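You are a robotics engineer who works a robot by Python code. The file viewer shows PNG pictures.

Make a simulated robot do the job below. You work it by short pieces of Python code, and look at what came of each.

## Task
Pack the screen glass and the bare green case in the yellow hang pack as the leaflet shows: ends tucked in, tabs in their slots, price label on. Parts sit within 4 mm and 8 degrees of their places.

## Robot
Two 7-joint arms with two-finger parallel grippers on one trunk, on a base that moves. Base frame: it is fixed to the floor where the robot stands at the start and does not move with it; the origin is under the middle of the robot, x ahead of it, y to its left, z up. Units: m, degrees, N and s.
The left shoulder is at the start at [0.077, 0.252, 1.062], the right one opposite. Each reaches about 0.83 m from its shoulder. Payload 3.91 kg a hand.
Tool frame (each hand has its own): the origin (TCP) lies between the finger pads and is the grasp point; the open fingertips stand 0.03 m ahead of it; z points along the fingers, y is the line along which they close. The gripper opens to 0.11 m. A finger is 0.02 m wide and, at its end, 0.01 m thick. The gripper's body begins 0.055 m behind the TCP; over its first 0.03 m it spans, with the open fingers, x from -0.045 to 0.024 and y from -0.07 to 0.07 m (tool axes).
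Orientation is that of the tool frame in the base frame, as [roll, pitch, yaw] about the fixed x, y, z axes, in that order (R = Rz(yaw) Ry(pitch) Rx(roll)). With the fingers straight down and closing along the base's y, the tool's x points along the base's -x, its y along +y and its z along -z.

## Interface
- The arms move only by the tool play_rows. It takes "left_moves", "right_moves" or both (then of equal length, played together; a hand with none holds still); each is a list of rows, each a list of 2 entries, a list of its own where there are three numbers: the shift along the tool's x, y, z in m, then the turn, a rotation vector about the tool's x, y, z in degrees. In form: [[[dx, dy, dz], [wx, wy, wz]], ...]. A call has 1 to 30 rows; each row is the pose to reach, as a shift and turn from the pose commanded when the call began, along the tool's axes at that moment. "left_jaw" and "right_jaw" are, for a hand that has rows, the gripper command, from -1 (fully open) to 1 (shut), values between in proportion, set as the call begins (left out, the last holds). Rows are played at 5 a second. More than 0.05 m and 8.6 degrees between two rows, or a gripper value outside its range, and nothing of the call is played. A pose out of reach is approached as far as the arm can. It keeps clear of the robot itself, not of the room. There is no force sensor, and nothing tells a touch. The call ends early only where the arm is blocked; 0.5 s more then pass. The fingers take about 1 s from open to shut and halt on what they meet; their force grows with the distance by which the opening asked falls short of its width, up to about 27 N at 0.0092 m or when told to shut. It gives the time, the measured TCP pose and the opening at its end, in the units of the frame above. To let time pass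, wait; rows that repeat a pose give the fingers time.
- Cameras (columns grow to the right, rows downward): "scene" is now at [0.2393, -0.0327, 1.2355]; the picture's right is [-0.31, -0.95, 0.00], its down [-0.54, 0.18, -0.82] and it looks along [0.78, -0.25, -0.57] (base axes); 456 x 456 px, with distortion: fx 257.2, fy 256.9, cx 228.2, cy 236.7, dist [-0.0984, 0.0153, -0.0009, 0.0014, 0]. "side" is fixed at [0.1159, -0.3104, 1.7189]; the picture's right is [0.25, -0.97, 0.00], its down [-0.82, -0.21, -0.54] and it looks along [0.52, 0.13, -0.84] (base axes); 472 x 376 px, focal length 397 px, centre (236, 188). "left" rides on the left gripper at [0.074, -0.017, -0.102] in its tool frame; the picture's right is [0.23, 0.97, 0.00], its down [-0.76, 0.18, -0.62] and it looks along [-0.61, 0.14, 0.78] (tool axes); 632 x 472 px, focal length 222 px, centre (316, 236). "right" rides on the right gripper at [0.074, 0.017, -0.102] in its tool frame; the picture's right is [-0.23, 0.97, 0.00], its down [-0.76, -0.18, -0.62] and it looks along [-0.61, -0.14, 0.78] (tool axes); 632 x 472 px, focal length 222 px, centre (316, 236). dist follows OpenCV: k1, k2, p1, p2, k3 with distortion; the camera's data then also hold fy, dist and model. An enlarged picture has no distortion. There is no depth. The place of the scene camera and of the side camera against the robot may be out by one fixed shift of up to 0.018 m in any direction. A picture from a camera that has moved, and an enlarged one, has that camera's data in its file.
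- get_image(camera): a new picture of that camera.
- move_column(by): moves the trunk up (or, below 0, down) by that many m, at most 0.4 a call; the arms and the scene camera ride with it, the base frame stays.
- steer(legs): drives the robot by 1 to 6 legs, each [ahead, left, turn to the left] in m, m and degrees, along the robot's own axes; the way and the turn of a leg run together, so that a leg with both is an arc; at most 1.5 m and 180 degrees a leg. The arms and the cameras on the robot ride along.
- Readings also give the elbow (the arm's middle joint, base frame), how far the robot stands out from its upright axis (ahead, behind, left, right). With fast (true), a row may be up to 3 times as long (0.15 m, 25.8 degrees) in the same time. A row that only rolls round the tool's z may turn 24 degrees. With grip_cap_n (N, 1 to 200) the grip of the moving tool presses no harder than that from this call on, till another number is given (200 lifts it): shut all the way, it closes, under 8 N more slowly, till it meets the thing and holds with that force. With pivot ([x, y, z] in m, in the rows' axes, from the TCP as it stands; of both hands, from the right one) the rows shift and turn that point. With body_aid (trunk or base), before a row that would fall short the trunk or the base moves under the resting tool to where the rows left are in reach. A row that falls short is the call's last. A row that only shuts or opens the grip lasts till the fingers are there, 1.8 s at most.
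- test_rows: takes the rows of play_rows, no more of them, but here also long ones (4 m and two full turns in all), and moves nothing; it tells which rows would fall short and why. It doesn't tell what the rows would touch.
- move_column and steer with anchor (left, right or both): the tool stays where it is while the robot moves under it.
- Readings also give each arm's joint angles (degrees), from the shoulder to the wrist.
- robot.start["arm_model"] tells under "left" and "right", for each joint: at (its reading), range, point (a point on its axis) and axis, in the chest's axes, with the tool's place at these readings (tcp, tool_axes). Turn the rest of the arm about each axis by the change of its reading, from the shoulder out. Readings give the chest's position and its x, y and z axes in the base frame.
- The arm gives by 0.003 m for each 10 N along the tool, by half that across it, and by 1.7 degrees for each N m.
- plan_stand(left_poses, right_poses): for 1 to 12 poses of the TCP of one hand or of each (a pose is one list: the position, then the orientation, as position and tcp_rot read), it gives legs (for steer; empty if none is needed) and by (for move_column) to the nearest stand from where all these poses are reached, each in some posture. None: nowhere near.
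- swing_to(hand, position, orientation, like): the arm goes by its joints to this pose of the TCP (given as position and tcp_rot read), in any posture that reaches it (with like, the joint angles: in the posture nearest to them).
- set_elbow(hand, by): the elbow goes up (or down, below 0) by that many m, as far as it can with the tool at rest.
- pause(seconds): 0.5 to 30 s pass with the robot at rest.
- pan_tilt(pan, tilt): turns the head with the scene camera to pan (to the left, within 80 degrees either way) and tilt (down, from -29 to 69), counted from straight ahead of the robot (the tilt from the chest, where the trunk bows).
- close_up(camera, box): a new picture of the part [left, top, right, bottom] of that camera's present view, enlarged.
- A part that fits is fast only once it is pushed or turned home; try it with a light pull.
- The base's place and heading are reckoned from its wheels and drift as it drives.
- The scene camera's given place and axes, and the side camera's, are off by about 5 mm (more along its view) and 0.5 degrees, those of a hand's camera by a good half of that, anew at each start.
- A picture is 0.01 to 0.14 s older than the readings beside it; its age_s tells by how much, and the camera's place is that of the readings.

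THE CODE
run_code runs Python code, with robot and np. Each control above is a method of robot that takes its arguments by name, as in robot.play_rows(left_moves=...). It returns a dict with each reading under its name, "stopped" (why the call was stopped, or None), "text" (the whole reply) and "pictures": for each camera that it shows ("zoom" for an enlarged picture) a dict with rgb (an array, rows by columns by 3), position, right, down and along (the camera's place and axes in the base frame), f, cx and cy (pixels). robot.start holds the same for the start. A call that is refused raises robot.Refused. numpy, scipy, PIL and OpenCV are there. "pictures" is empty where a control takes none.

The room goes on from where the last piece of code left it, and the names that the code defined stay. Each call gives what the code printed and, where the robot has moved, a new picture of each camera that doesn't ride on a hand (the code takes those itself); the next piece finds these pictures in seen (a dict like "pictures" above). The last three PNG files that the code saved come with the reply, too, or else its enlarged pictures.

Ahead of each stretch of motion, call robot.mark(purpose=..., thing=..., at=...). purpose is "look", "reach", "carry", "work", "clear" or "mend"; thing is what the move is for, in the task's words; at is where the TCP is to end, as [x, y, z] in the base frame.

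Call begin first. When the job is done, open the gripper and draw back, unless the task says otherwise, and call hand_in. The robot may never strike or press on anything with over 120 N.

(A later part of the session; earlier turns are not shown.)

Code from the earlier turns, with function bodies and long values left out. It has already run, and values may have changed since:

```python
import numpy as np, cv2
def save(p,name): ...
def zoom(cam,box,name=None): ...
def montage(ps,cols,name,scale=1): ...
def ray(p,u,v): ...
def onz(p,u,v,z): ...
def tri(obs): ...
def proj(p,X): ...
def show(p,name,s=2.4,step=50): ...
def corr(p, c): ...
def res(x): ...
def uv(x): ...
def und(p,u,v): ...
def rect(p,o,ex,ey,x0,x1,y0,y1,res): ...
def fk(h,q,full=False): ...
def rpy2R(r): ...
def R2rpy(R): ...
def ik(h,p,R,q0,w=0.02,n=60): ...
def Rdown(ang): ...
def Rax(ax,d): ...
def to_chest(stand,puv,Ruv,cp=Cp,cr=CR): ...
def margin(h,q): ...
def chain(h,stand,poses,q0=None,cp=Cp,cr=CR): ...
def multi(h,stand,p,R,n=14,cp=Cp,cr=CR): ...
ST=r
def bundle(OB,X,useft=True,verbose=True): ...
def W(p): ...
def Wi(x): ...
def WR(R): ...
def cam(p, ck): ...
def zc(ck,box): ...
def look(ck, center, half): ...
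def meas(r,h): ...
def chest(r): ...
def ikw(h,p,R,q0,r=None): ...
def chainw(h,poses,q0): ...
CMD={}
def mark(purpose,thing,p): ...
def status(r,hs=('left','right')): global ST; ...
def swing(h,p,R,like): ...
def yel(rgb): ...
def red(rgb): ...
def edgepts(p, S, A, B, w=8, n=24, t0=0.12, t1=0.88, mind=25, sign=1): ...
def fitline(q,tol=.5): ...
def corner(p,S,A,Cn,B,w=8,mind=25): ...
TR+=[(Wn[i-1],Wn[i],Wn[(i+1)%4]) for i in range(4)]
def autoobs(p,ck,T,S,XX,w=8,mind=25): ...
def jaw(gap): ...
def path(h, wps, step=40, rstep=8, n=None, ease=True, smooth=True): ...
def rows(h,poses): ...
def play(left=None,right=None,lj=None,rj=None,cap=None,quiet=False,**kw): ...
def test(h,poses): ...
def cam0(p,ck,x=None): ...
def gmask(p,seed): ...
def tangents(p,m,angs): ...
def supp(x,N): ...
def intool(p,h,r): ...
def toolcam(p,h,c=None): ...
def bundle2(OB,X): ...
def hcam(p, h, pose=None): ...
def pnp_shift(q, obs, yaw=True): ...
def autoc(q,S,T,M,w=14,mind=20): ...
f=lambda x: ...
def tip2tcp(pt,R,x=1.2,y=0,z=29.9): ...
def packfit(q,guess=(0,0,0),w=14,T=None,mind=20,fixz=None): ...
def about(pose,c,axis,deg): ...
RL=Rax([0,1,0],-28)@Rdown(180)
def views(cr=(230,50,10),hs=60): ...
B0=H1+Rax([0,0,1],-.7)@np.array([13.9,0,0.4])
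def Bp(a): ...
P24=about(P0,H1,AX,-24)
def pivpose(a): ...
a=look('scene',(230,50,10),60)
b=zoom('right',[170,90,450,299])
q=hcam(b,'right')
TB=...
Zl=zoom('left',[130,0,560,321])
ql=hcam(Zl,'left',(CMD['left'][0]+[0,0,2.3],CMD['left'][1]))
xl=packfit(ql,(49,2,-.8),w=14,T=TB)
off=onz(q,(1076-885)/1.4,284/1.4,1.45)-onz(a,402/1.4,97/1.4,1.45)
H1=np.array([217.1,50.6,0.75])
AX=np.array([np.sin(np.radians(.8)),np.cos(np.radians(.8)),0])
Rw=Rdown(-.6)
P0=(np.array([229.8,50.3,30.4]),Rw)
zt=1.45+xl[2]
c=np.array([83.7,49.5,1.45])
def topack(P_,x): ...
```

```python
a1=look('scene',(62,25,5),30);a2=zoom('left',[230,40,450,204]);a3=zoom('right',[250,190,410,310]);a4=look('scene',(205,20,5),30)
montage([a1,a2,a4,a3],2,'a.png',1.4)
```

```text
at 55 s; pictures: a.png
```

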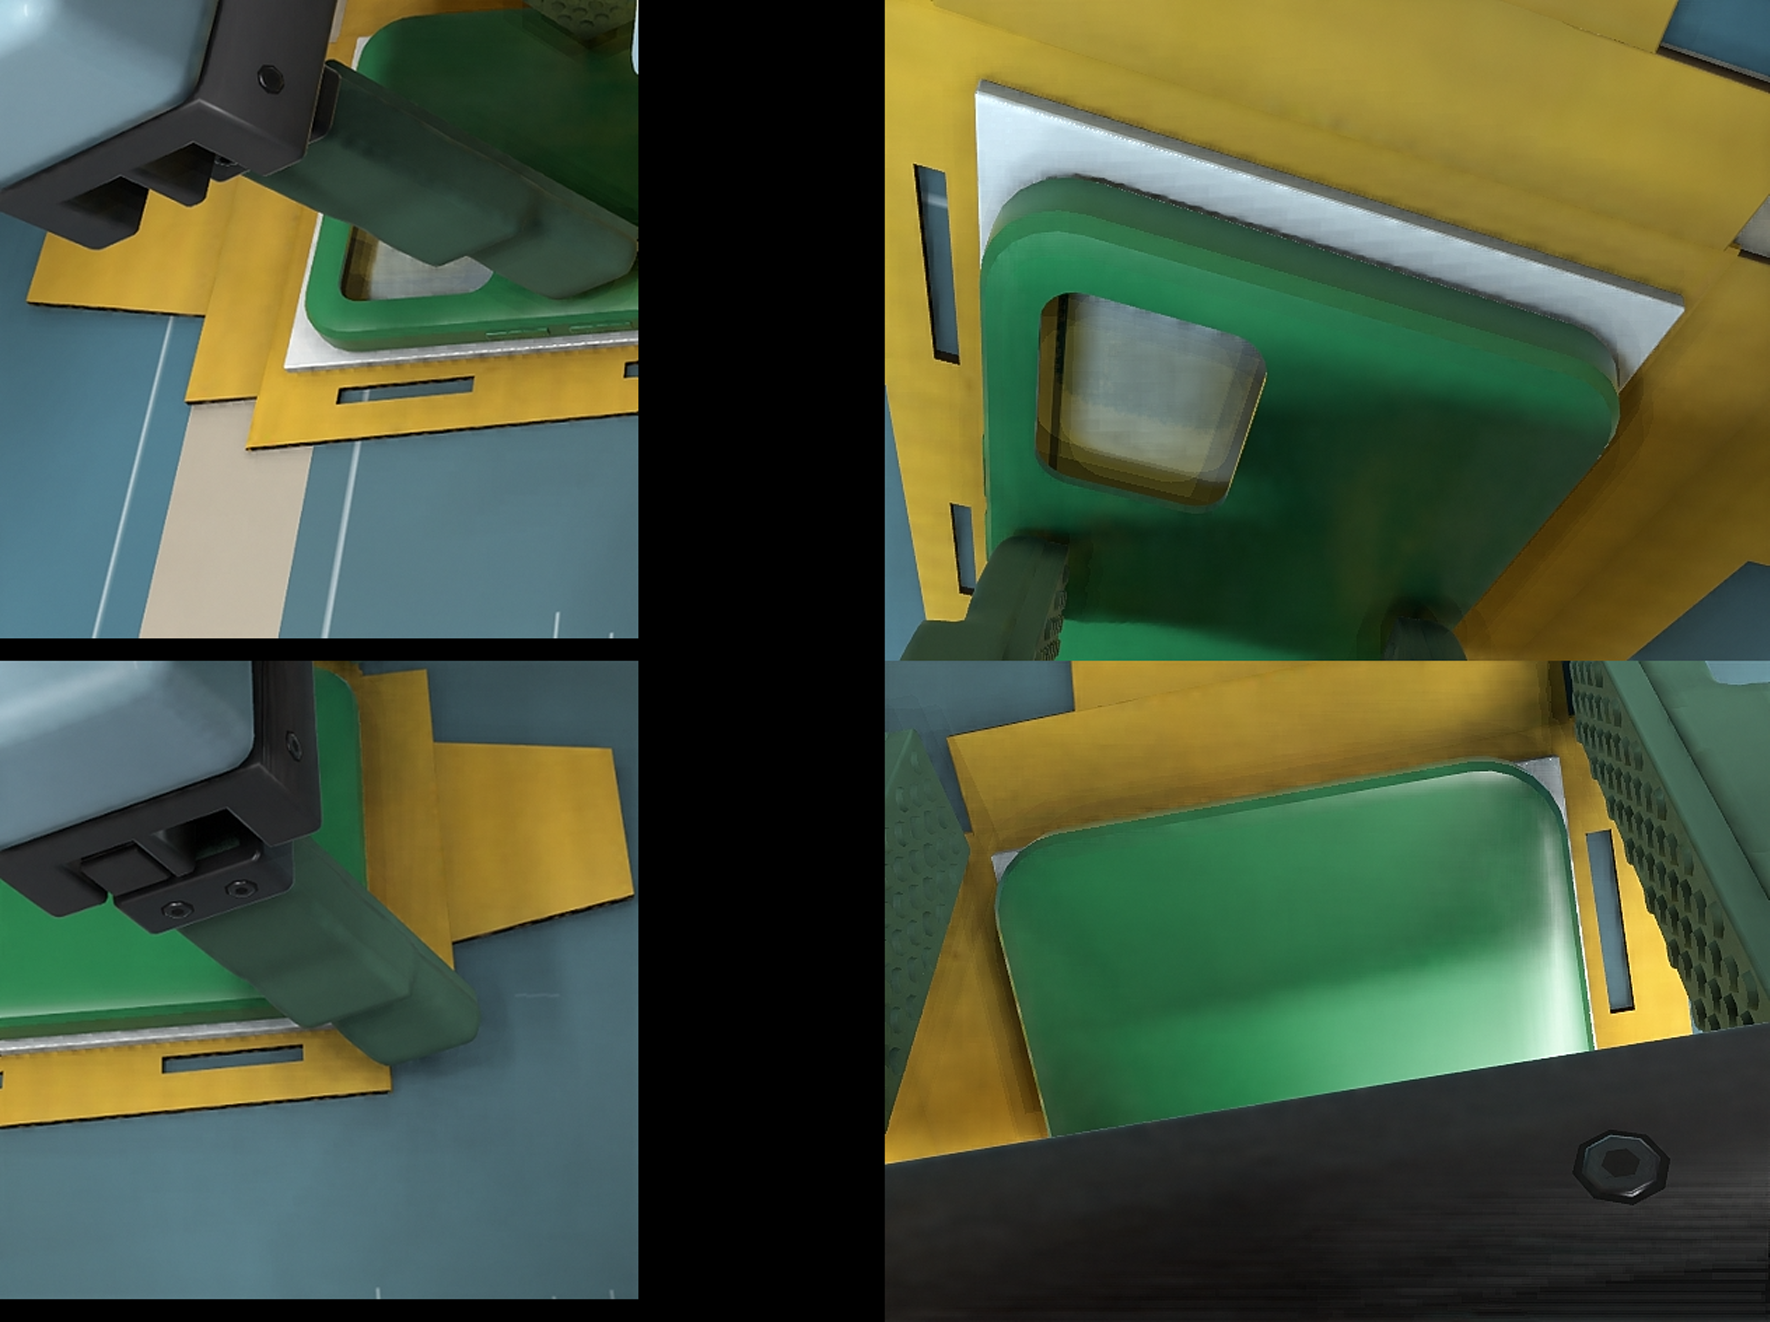

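```python
print(ST['chest axes'],ST['trunk travel left (down, up)'])
ps=[(P0[0]+[0,0,8],Rw),P0]+[about(P0,H1,AX,-a) for a in (8,16,24,32,40,45,50,55)]
test('right',ps)
def chainx(h,poses,q0,du=0,dv=0,dz=0):
    q=np.array(q0,float);out=[]
    for p,R in poses:
        q,e=ikw(h,np.array(p)-[du,dv,dz],R,q);out.append((round(margin(h,q)),round(e*1000,1)))
    print(h,du,dv,dz,out,np.round(q))
H1L=np.array([50.3,52.9,.75]);P0L=(np.array([37.6,53,30.4]),Rdown(179.4))
for du,dz in ((0,0),(0,60),(0,120),(-70,0),(-70,60),(-70,120)):
    chainx('right',[about(P0,H1,AX,-a) for a in (0,15,30,45,55)],ST['right_joint angles'],du,0,dz)
    chainx('left',[about(P0L,H1L,AX,a) for a in (0,15,30,45,55)],ST['left_joint angles'],du,0,dz)
```

```text
[[0.6325, -0.5775, -0.5162], [0.6742, 0.7385, -0.0001], [0.3813, -0.348, 0.8565]] [-0.343, 0.172]
right hand would fall short: row 7, 8, 9, 10 (row 7: the arm would meet the other arm; short by 0.006 m and 10.0 degrees; no clear posture reaches the last pose from here; it does with the base 0.0 m ahead and 0.1 to the left and the trunk moved by -0.15; it does with the tool turned by [24.0, -6.0, -17.0] degrees about the base axes; with body_aid the robot looks for a place from which the rows are in reach)
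right 0 0 0 [(31, np.float64(0.0)), (24, np.float64(0.0)), (16, np.float64(0.0)), (7, np.float64(0.0)), (1, np.float64(1.0))] [ 135.  -22. -124.   69.  111. -114.  -10.]
left 0 0 0 [(26, np.float64(0.0)), (23, np.float64(0.0)), (18, np.float64(0.0)), (13, np.float64(0.0)), (9, np.float64(0.0))] [ 142.   -1. -128.   98.  105. -106.   -5.]
right 0 0 60 [(33, np.float64(0.0)), (26, np.float64(0.0)), (18, np.float64(0.0)), (7, np.float64(0.0)), (1, np.float64(2.7))] [ 124.  -22. -125.   64.  102. -114.   -9.]
left 0 0 60 [(27, np.float64(0.0)), (25, np.float64(0.0)), (20, np.float64(0.0)), (14, np.float64(0.0)), (10, np.float64(0.0))] [ 133.   -2. -129.   94.   99. -105.   -3.]
right 0 0 120 [(35, np.float64(0.0)), (27, np.float64(0.0)), (18, np.float64(0.0)), (7, np.float64(0.0)), (1, np.float64(7.8))] [ 113.  -22. -124.   57.   92. -114.  -10.]
left 0 0 120 [(30, np.float64(0.0)), (27, np.float64(0.0)), (21, np.float64(0.0)), (15, np.float64(0.0)), (10, np.float64(0.0))] [ 123.   -2. -130.   88.   91. -105.   -2.]
right -70 0 0 [(30, np.float64(0.0)), (24, np.float64(0.0)), (18, np.float64(0.0)), (11, np.float64(0.0)), (6, np.float64(0.0))] [ 139.  -11. -126.   85.  110. -109.   -6.]
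left -70 0 0 [(30, np.float64(0.0)), (24, np.float64(0.0)), (18, np.float64(0.0)), (11, np.float64(0.0)), (6, np.float64(0.0))] [ 139.  -11. -126.   86.  109. -109.   -7.]
right -70 0 60 [(32, np.float64(0.0)), (26, np.float64(0.0)), (20, np.float64(0.0)), (12, np.float64(0.0)), (6, np.float64(0.0))] [ 130.  -12. -127.   81.  103. -109.   -4.]
left -70 0 60 [(32, np.float64(0.0)), (26, np.float64(0.0)), (20, np.float64(0.0)), (13, np.float64(0.0)), (7, np.float64(0.0))] [ 130.  -12. -127.   82.  102. -108.   -5.]
right -70 0 120 [(35, np.float64(0.0)), (27, np.float64(0.0)), (21, np.float64(0.0)), (13, np.float64(0.0)), (6, np.float64(0.0))] [ 119.  -12. -127.   75.   95. -109.   -4.]
left -70 0 120 [(35, np.float64(0.0)), (27, np.float64(0.0)), (21, np.float64(0.0)), (13, np.float64(0.0)), (6, np.float64(0.0))] [ 120.  -12. -127.   75.   94. -109.   -4.]
at 55 s; pictures: scene, side
```

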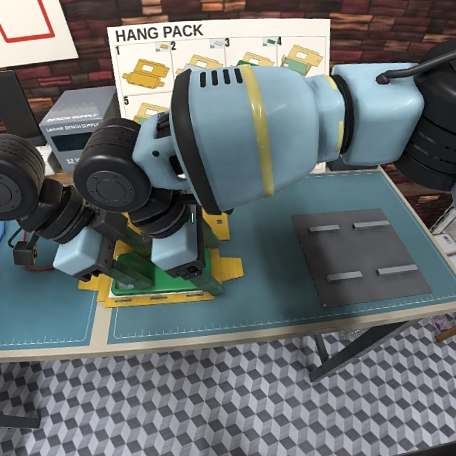

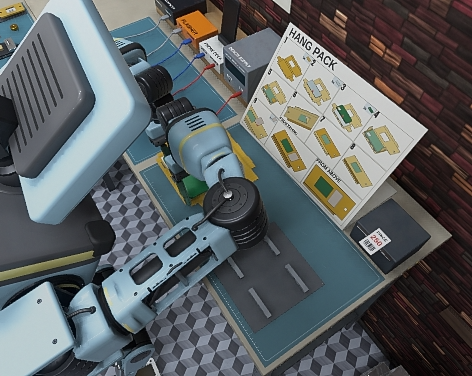

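```python
mark('mend','yellow hang pack (right end wall)',(229.8,50.3,30))
ps=path('right',[((224,50.3,39),Rax(AX,-8)@Rw),((229.8,50.3,35),Rw)],n=5)
r=play(right=ps,rj=jaw(89),cap=200,quiet=True)
Zr=zoom('right',[170,110,450,319]);q=hcam(Zr,'right');x=packfit(q,(50.7,2,-.8),w=10,T=[t for t in TR if t[1] in('base_FR','base_Rn','wallR_F','wallR_B','flapRroot_F','flapRroot_B')]);show(Zr,'a.png',2)
```

```text
right: [230.4  50.6  33.9] gap 88.7 dcmd [ 0.6  0.3 -1.1] drot [ 0. -0.  0.] q [127.  19. -96. 106.  94. -85.  -3.]
t 56.2 chest [0.3361, 0.1672, 1.0917]
['base_FR', 'base_Rn', 'wallR_F', 'flapRroot_F', 'flapRroot_B', 'wallR_B'] [50.19  2.12 -0.03 -0.67] res 1.4
at 56 s; pictures: scene, side, a.png
```

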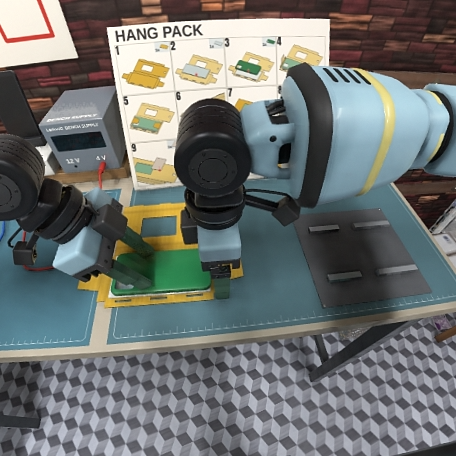

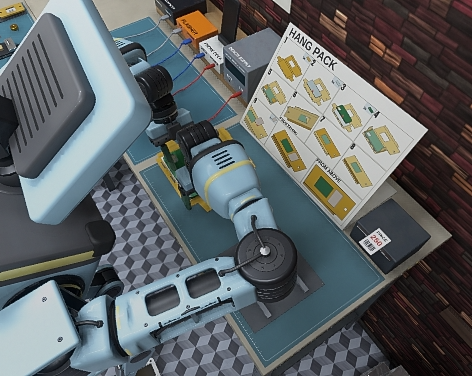

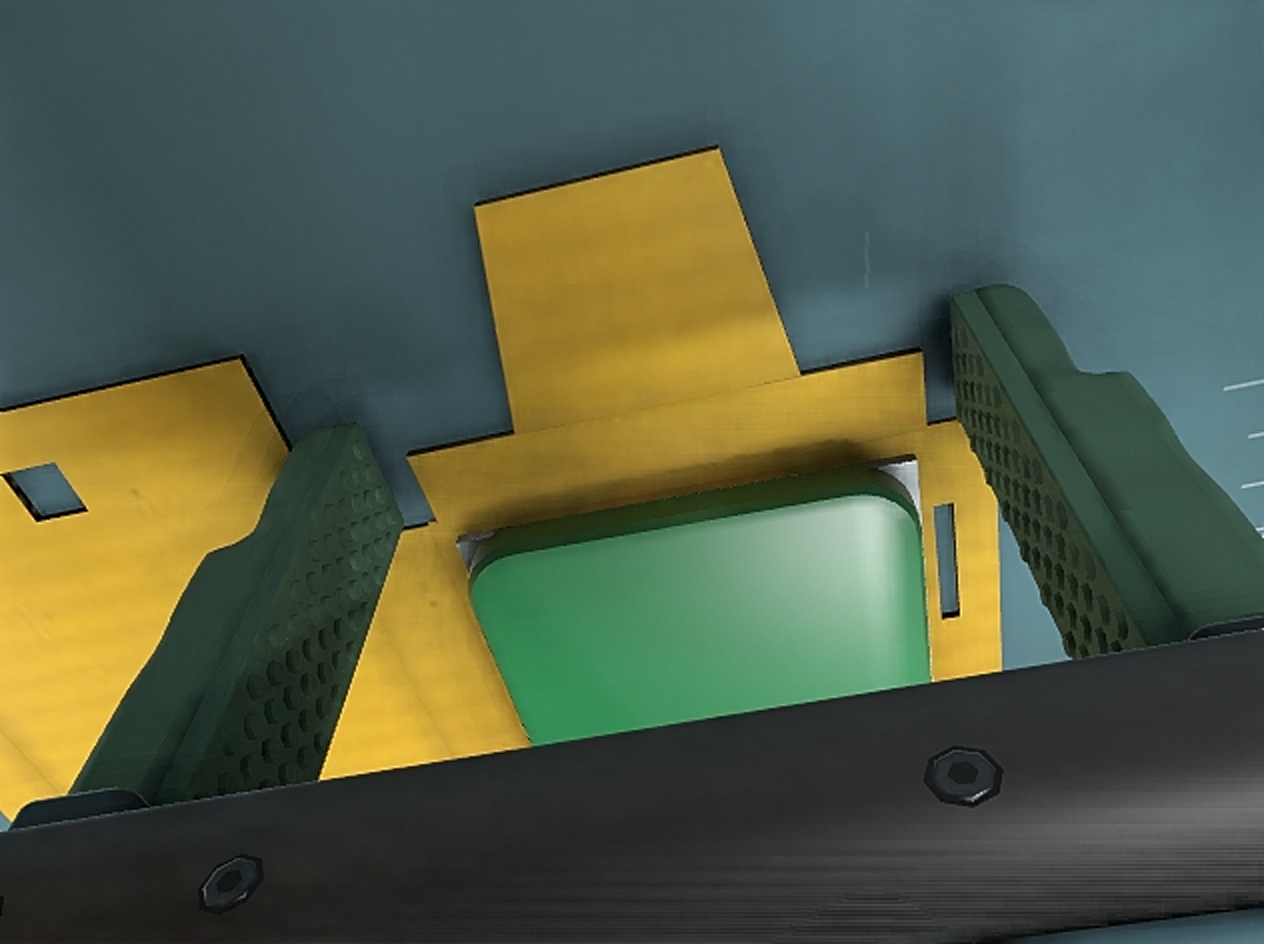

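```python
r=play(right=path('right',[((229.2,50.75,29.8),Rw)],n=2),quiet=True)
r=play(right=[CMD['right']],rj=jaw(78.4),cap=10,quiet=True)
lp0=CMD['left'][0].copy()
mark('mend','green case (slide it back to the middle)',lp0+[-3.3,0,1])
r=play(left=[(lp0+[-1.2,0,0.6],RL),(lp0+[-3.3,0,1.0],RL)])
a2=zoom('left',[230,40,450,204]);a3=zoom('right',[220,170,420,320])
montage([a2,a3],2,'a.png',1.4)
```

```text
right: [228.4  51.2  29.8] gap 88.7 dcmd [-0.8  0.5 -0. ] drot [ 0. -0.  0.] q [126.  18. -96. 106.  94. -85.  -3.]
t 57.5 chest [0.3363, 0.1675, 1.0917]
right: [228.6  50.8  29.8] gap 82.0 dcmd [-0.6  0.  -0. ] drot [ 0.  -0.   0.1] q [126.  18. -96. 106.  94. -85.  -3.]
t 58.4 chest [0.3361, 0.1675, 1.0917]
left: [100.4  54.   45.5] gap 50.7 dcmd [0.3 0.5 1.8] drot [ 0.1 -0.1  0.1] q [117.  47. -86. 119.  97. -65. -20.]
right: [228.6  50.8  29.8] gap 81.9 dcmd [-0.6  0.1 -0. ] drot [ 0.  -0.   0.1] q [126.  18. -96. 106.  94. -85.  -3.]
t 59.2 chest [0.336, 0.1673, 1.0917]
at 59 s; pictures: scene, side, a.png
```

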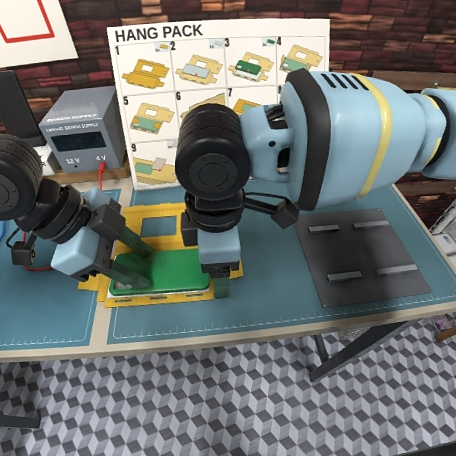

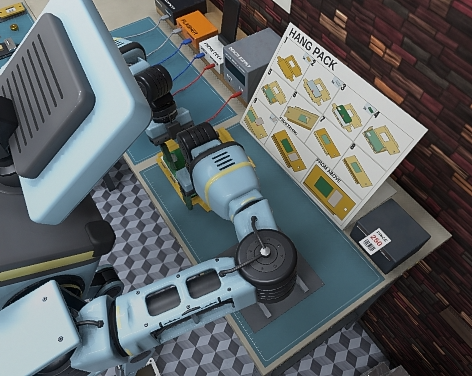

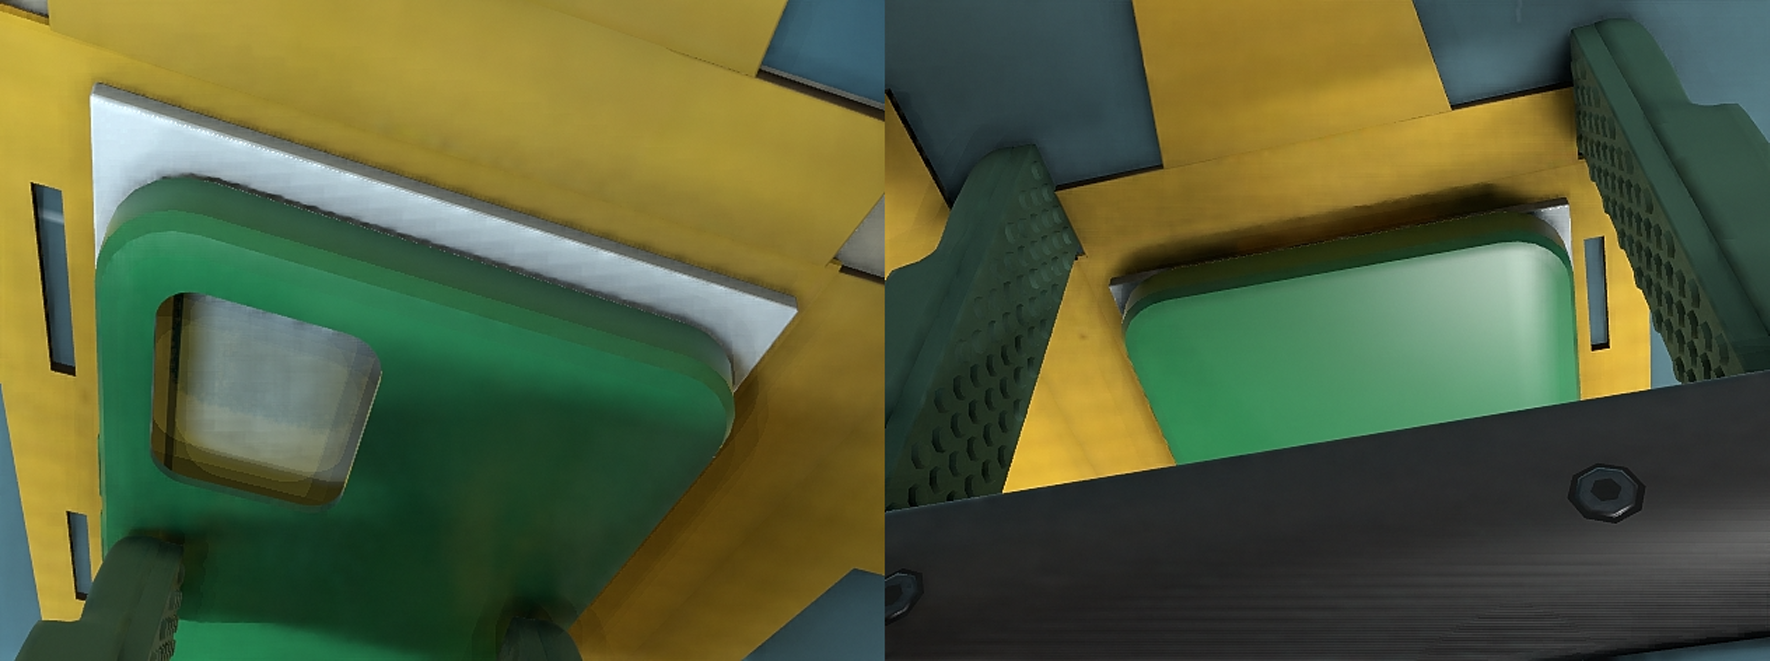

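```python
Zl=zoom('left',[130,0,560,321]);ql=hcam(Zl,'left',(CMD['left'][0]+[0,0,1.5],CMD['left'][1]));xl=packfit(ql,(49,2,-.8),w=14,T=TB)
qa=hcam(a2,'left',(CMD['left'][0]+[0,0,1.5],CMD['left'][1]));zt=1.45+xl[2]
print('glass L bottom edge',topack(onz(qa,95/1.4,83/1.4,zt),xl),topack(onz(qa,794/1.4,297/1.4,zt),xl))
for t in (1.8,2.5): print(' top',t,topack(onz(qa,91/1.4,95/1.4,zt+t),xl),topack(onz(qa,797/1.4,310/1.4,zt+t),xl))
print('case L',topack(onz(qa,250/1.4,186/1.4,zt+2.2),xl),topack(onz(qa,660/1.4,311/1.4,zt+2.2),xl))
Zr=zoom('right',[170,110,450,319]);q=hcam(Zr,'right');xr=packfit(q,(50.2,2,-.7),w=10);qb=hcam(a3,'right');zt=1.45+xr[2]
print('glass R bottom',topack(onz(qb,(1111-885)/1.4,278/1.4,zt),xr),topack(onz(qb,(1567-885)/1.4,199/1.4,zt),xr))
for t in (1.8,2.5): print(' top',t,topack(onz(qb,(1110-885)/1.4,285/1.4,zt+t),xr),topack(onz(qb,(1569-885)/1.4,206/1.4,zt+t),xr))
print('case R',topack(onz(qb,(1200-885)/1.4,265/1.4,zt+2.2),xr),topack(onz(qb,(1490-885)/1.4,214/1.4,zt+2.2),xr))
```

```text
['base_FL', 'wallL_B', 'flapLroot_B', 'base_Ln', 'hang_B', 'fw_Rroot', 'win_FL', 'win_BL', 'win_BR', 'win_FR'] [48.03  1.15 -0.05 -0.94] res 2.2
glass L bottom edge [ 4.2 12.2  1.4] [ 4.5 89.6  1.5]
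 top 1.8 [ 4.3 12.2  3.3] [ 4.7 89.9  3.3]
 top 2.5 [ 3.8 12.4  4. ] [ 4.2 89.5  3.9]
case L [ 8.3 28.5  3.6] [ 8.9 75.6  3.6]
['wallR_F', 'flapRroot_F', 'flapR_F', 'flapR_B', 'flapRroot_B', 'wallR_B'] [50.62  2.7  -0.16 -0.82] res 1.6
glass R bottom [162.3  88.1   1.5] [161.   10.6   1.5]
 top 1.8 [162.1  88.    3.2] [160.8  10.7   3.2]
 top 2.5 [162.6  87.7   4. ] [161.3  10.8   4. ]
case R [163.1  71.7   3.6] [162.4  23.2   3.6]
at 59 s; pictures: 229_zoom.png, 230_zoom.png
```

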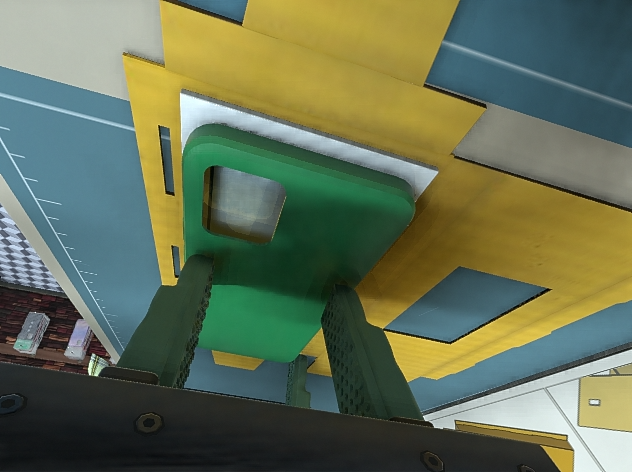

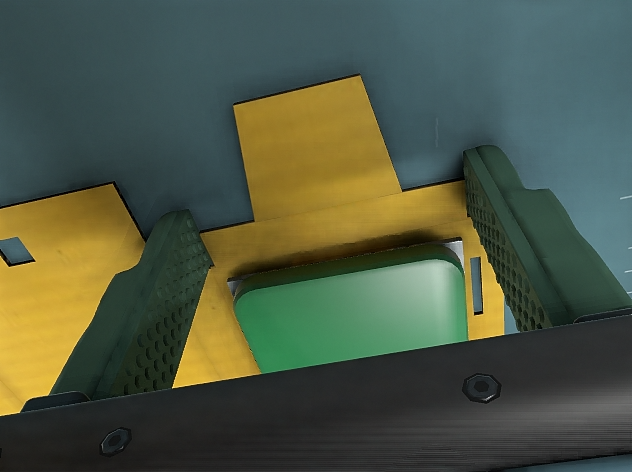

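```python
mark('clear','green case',tip2tcp((-30,53.5,45),RL,x=10.7))
l0=CMD['left'][0].copy()
r=play(left=path('left',[(l0+[-1,0,9],RL),(l0+[-30,0,26],RL),(tip2tcp((-30,53.5,45),RL,x=10.7),RL)],n=6),quiet=True)
H1=np.array([216.6+35,50.8,0.75]);P0=(np.array([229.2+35,50.75,30.3]),Rw)
ps=[(np.array([229.2+s,50.75,29.9]),Rw) for s in (3,11,22,31,35)]+[about(P0,H1,AX,-a) for a in (3,9,16,23,30,37,44,50,54)]
test('right',ps)
```

```text
left: [-33.1  51.4  75.9] gap 50.7 dcmd [ 1.5 -2.1 -0.5] drot [ 0.  -0.1  0. ] q [118.  67. -82. 118. 110. -74. -40.]
t 60.8 chest [0.3368, 0.1683, 1.0867]
right hand would fall short: row 14 (row 14: the arm would meet the robot's body; short by 0.002 m and 4.0 degrees; the last pose is in reach with the trunk moved by 0.05 m; with body_aid the robot looks for a place from which the rows are in reach)
at 61 s; pictures: scene, side
```

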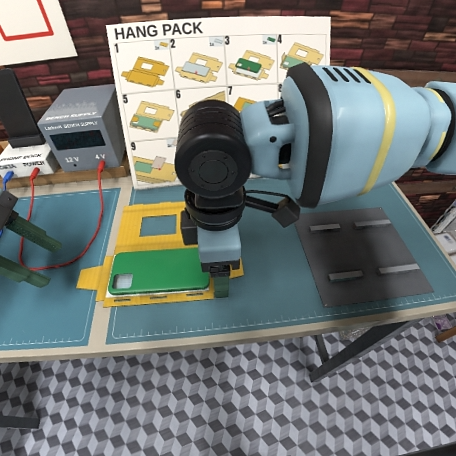

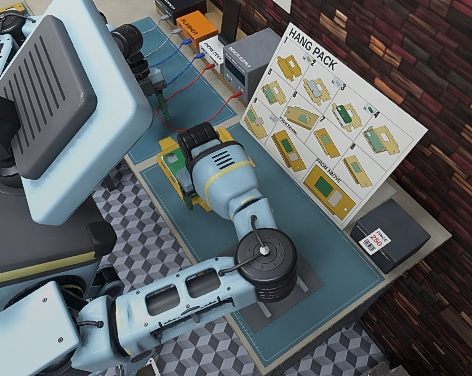

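```python
ps=ps[:5]+[about(P0,H1,AX,-a) for a in (3,9,16,23,30,37,43,48,50)]
mark('work','yellow hang pack (fold up the right end)',ps[-1][0])
r=play(right=ps)
def views(cr,hs=60):
    a=look('scene',cr,hs);b=zoom('right',[170,90,450,299]);c=zoom('left',[220,120,440,284]);d=look('side',cr,hs*1.3)
    montage([a,b,c,d],2,'a.png',1.4);return a,b,c,d
va=views((255,50,10),70)
```

```text
left: [-32.7  51.6  75.9] gap 50.7 dcmd [ 1.9 -1.9 -0.5] drot [-0.1  0.1  0.1] q [117.  67. -83. 118. 109. -72. -41.]
right: [236.7  52.   29.9] gap 81.9 dcmd [-0.4  0.8  0.5] drot [ 0.1 -0.2 -0.3] q [ 130.  -10. -115.   80.  101. -116.   -4.]
t 64.0 chest [0.3363, 0.1674, 1.0969]
at 64 s; pictures: scene, side, a.png
```

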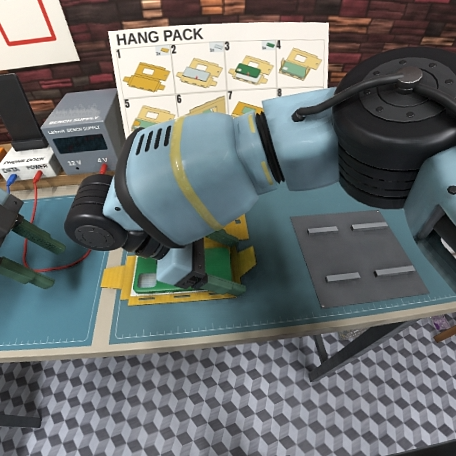

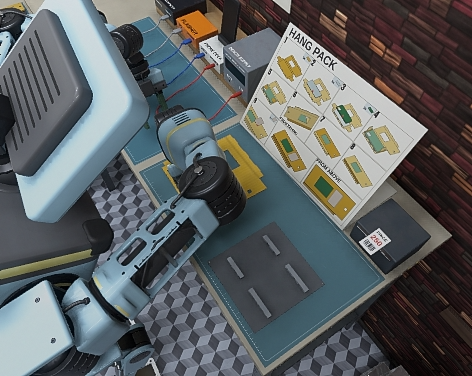

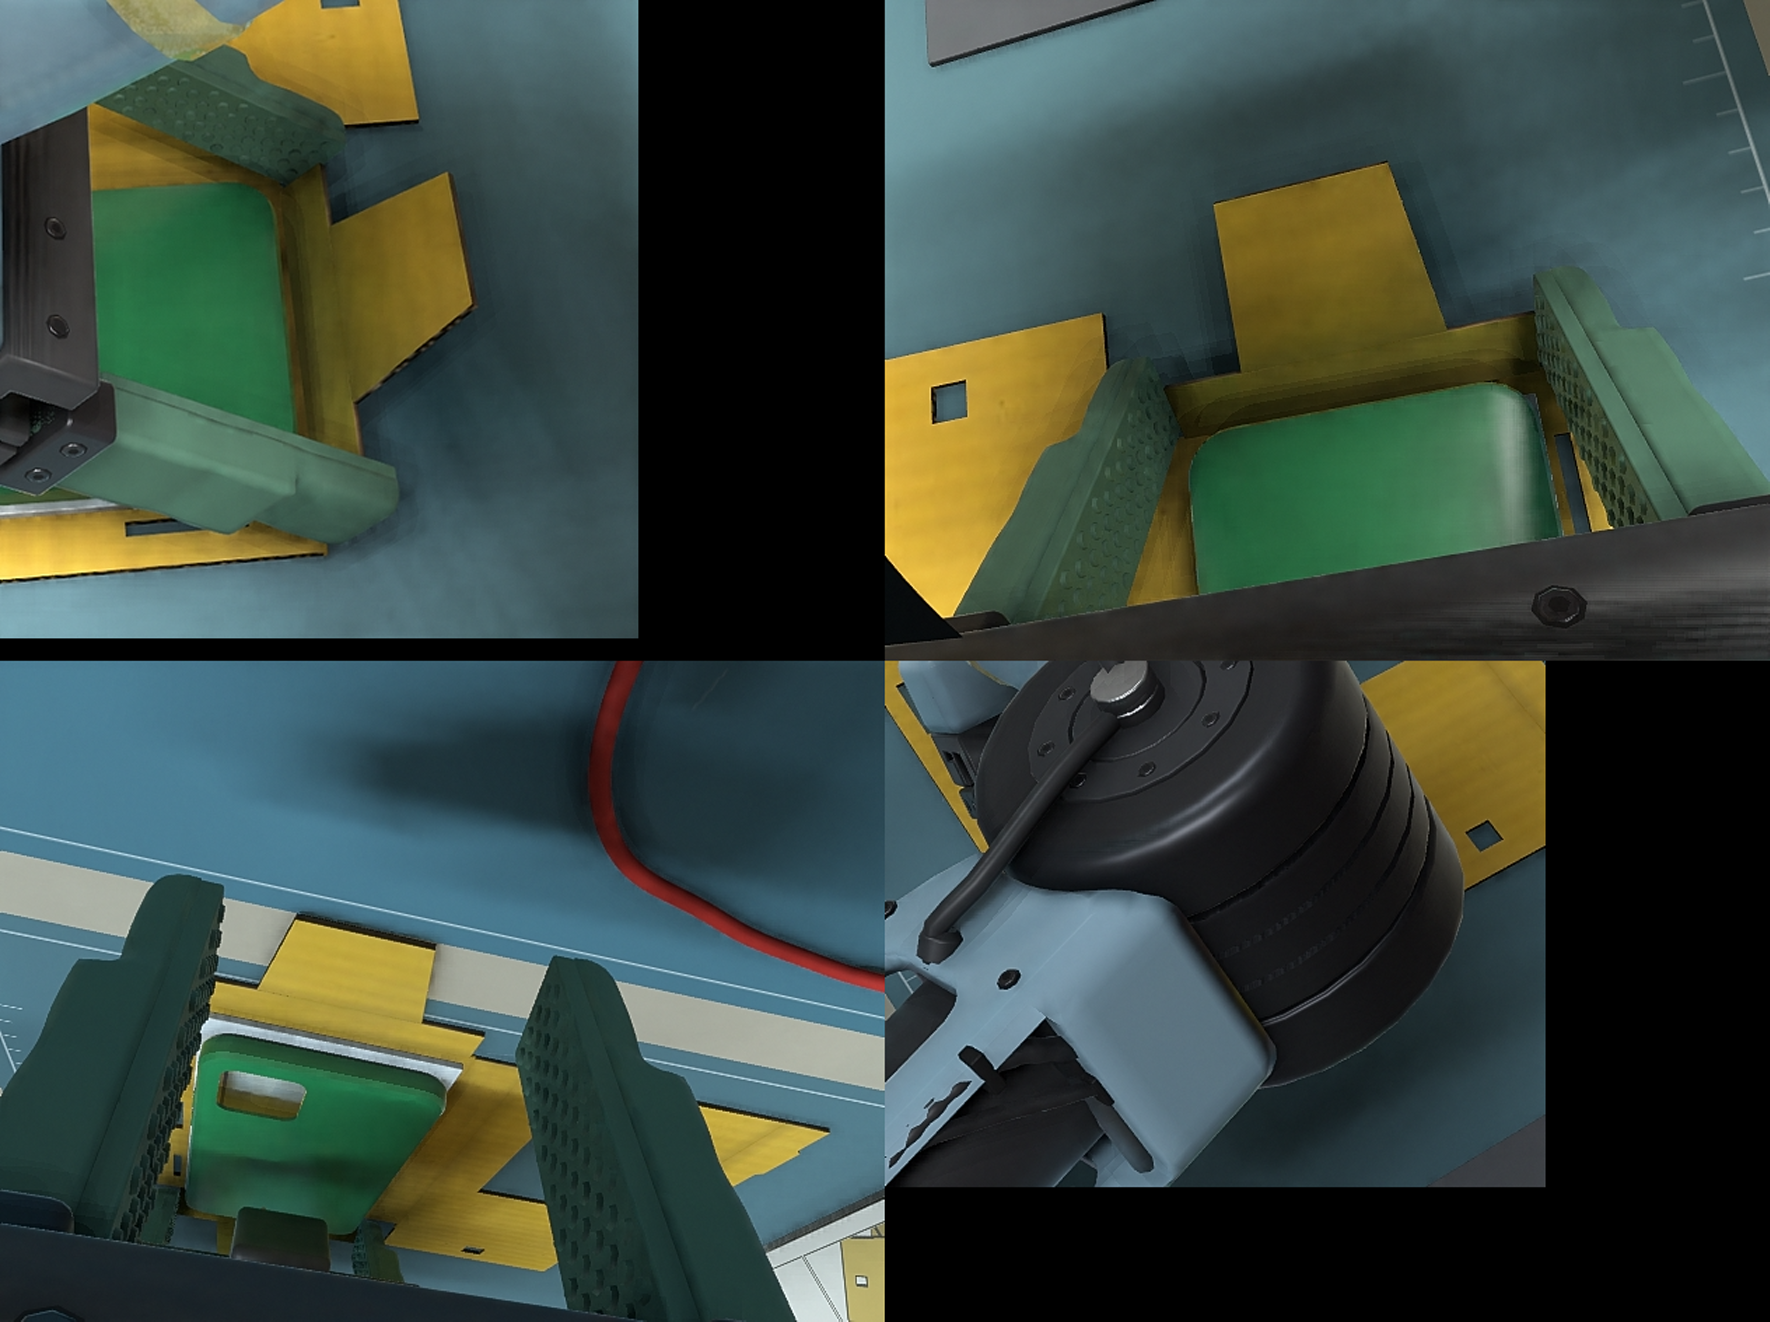

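```python
r=play(right=[CMD['right']],rj=jaw(89),cap=200)
va=views((255,50,10),70)
```

```text
left: [-33.9  53.2  75.4] gap 50.7 dcmd [ 0.7 -0.3 -1. ] drot [-0.1  0.1  0.1] q [117.  67. -83. 118. 109. -72. -41.]
right: [237.3  52.4  29.6] gap 89.1 dcmd [0.2 1.2 0.2] drot [ 0.1 -0.2 -0.3] q [ 130.  -10. -115.   80.  101. -116.   -4.]
t 64.5 chest [0.3364, 0.1673, 1.0969]
at 65 s; pictures: scene, side, a.png
```

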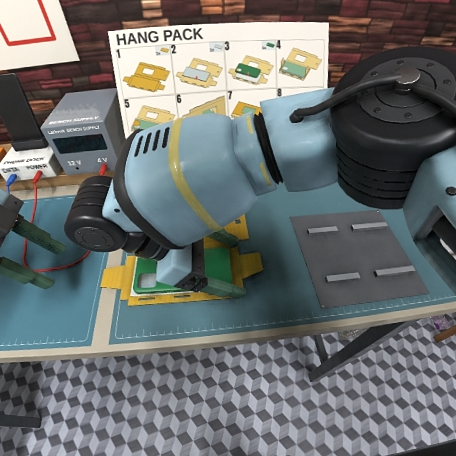

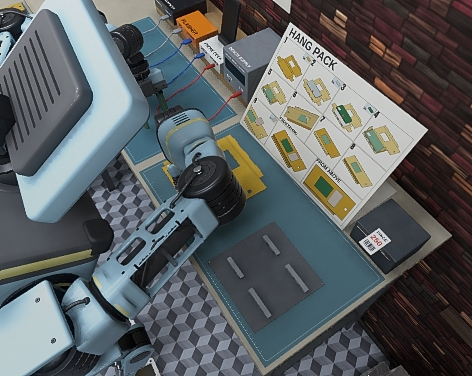

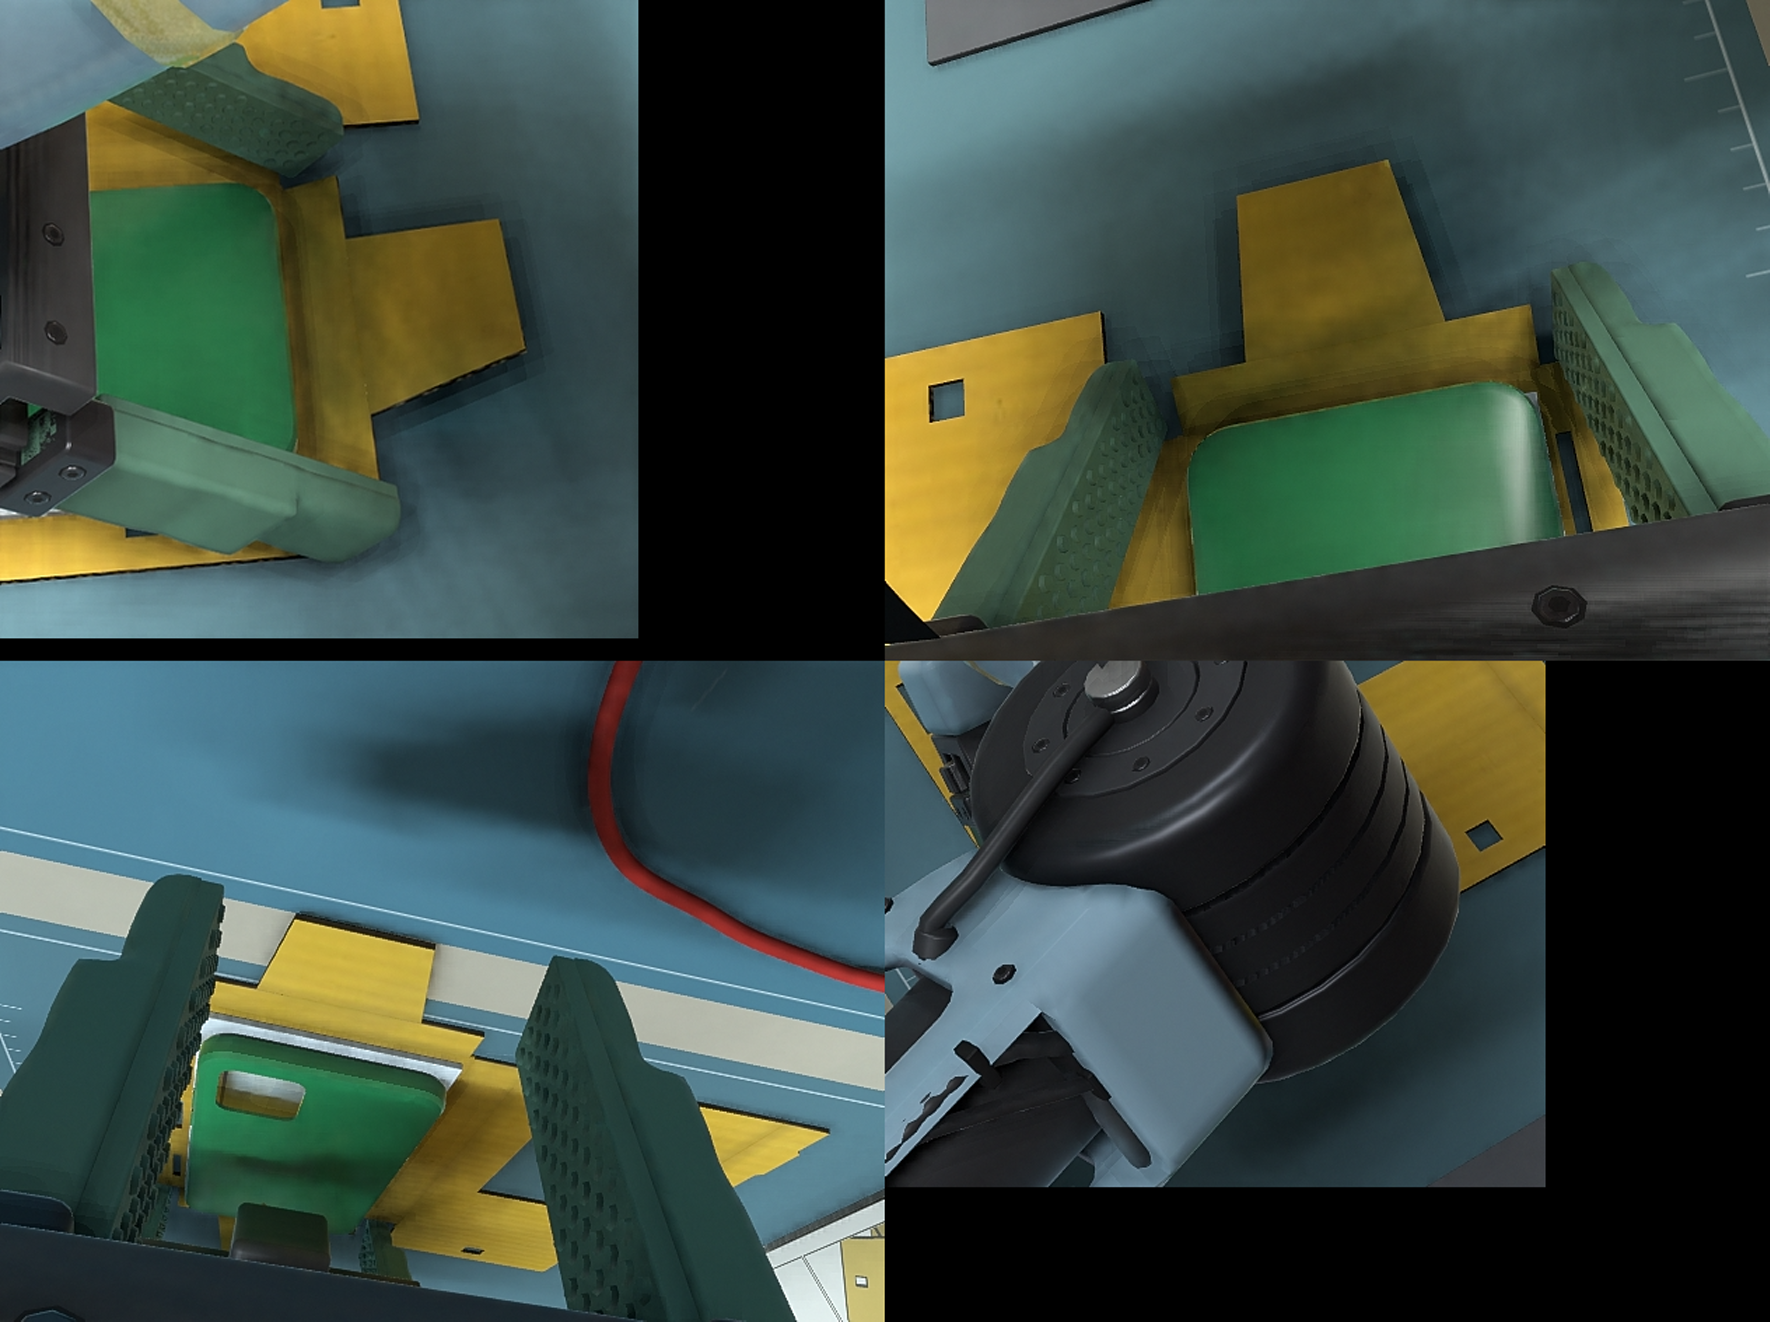

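```python
a=va[0];xs=packfit(look('scene',(170,80,5),150),(84.5,.3,-.8),w=8,T=TB,fixz=0)
q=hcam(va[1],'right')
def wallang(p,obs,H,sgn,r0):
    # obs: (radius, v, pixel); returns the angle that fits each
    out=[]
    for rr,vv,px in obs:
        th=np.arange(-10,130,.25);t=np.radians(th)
        Pw=np.stack([H[0]+sgn*(rr*np.cos(t)-.75*np.sin(t)),np.full_like(t,vv),H[2]+rr*np.sin(t)+.75*np.cos(t)],1)
        e=np.linalg.norm(proj(p,Pw)-px,axis=1);out.append((float(th[e.argmin()]),round(float(e.min()),1)))
    return out
print(onz(a,418/1.4,120/1.4,1.45),onz(q,(1101-885)/1.4,312/1.4,1.45))
off=onz(q,(1101-885)/1.4,312/1.4,1.45)-onz(a,418/1.4,120/1.4,1.45);q['position']=q['position']-off
for nm,u,v in (('flapB',(499,219),(1237,196)),('flapF',(525,348),(1388,160)),('rootB',(345,238),(1245,364)),('rootF',(371,414),(1446,321)),('wallB',(337,178),(1172,378))):
    print(nm,tri([(a,u[0]/1.4,u[1]/1.4),(q,(v[0]-885)/1.4,v[1]/1.4)]))
```

```text
['base_FL', 'wallL_B', 'flapLroot_B', 'flapL_B', 'flapL_F', 'flapLroot_F', 'wallL_F', 'base_Ln'] [83.9   1.41  0.   -1.29] res 0.9
[287.1526 108.5381   1.45  ] [289.42   110.9484   1.45  ]
flapB (array([297.5136,  65.2989,  19.0159]), [0.0315, 0.0315])
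flapF (array([296.5919,  31.1502,  19.7669]), [0.1213, 0.1213])
rootB (array([263.744 ,  72.389 ,   6.1356]), [0.3688, 0.3688])
rootF (array([262.9246,  25.509 ,   7.6858]), [0.3587, 0.3587])
wallB (array([264.5207,  90.6803,   4.8647]), [0.1402, 0.1402])
at 65 s; pictures: 251_zoom.png
```

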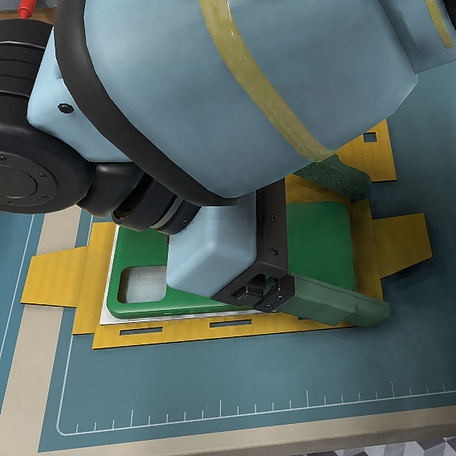

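```python
Hr=np.array([251.7,51.0,0.75]);YAW=-1.1
AX=np.array([-np.sin(np.radians(YAW)),np.cos(np.radians(YAW)),0]);EU=np.array([AX[1],-AX[0],0]);Rw=Rdown(YAW)
def Rtilt(psi): return Rax(AX,-psi)@Rw     # psi>0 leans the right hand inward
def rpush(du,z,beta=40):
    R_=Rtilt(-beta);return (tip2tcp(Hr+EU*du+[0,0,z-.75],R_,x=-8.5,z=30.3),R_)
mark('reach','yellow hang pack (right end)',rpush(56,14.2)[0])
w1=[(tip2tcp(Hr+EU*14+[0,0,6],Rtilt(38),x=-8.5),Rtilt(38)),(tip2tcp(Hr+EU*56+[0,0,8],Rtilt(2),x=-8.5),Rtilt(2))]
r=play(right=path('right',w1),quiet=True)
lt=np.array([139,53.5,47.]);RLv=Rdown(180+YAW)
r=play(path('left',[((60,53.5,66),Rax([0,1,0],-14)@RLv),((128,53.5,55),Rax([0,1,0],-2)@RLv),(lt,RLv)],n=8),path('right',[rpush(56,14.6)],n=8),lj=jaw(88),rj=jaw(10))
Zl=zoom('left',[130,0,560,321]);ql=hcam(Zl,'left');xl=packfit(ql,(84,2,-1.3),w=14,T=TB);show(Zl,'b.png',2)
va=views((280,50,10),70)
```

```text
right: [315.9  50.1  37.9] gap 89.1 dcmd [ 0.8  0.3 -1. ] drot [ 0.1 -0.2  0.3] q [ 135.   30. -107.  114.   97.  -78.   -8.]
t 66.4 chest [0.3348, 0.1685, 1.0992]
left: [139.1  54.9  47.1] gap 88.4 dcmd [0.1 1.4 0.1] drot [0.1 0.3 0.1] q [126.  25. -93. 109.  94. -88.  -7.]
right: [333.6  49.2  31.8] gap 9.2 dcmd [-0.1 -0.2 -0.6] drot [-0.   0.   0.1] q [122.  57. -99. 121. 107. -48. -34.]
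t 68.5 chest [0.3366, 0.1681, 1.0905]
['base_FL', 'wallL_B', 'flapLroot_B', 'flapLroot_F', 'wallL_F', 'base_Ln', 'win_FL', 'win_BL'] [83.09  0.97 -0.51 -1.26] res 1.3
at 68 s; pictures: scene, side, b.png, a.png
```

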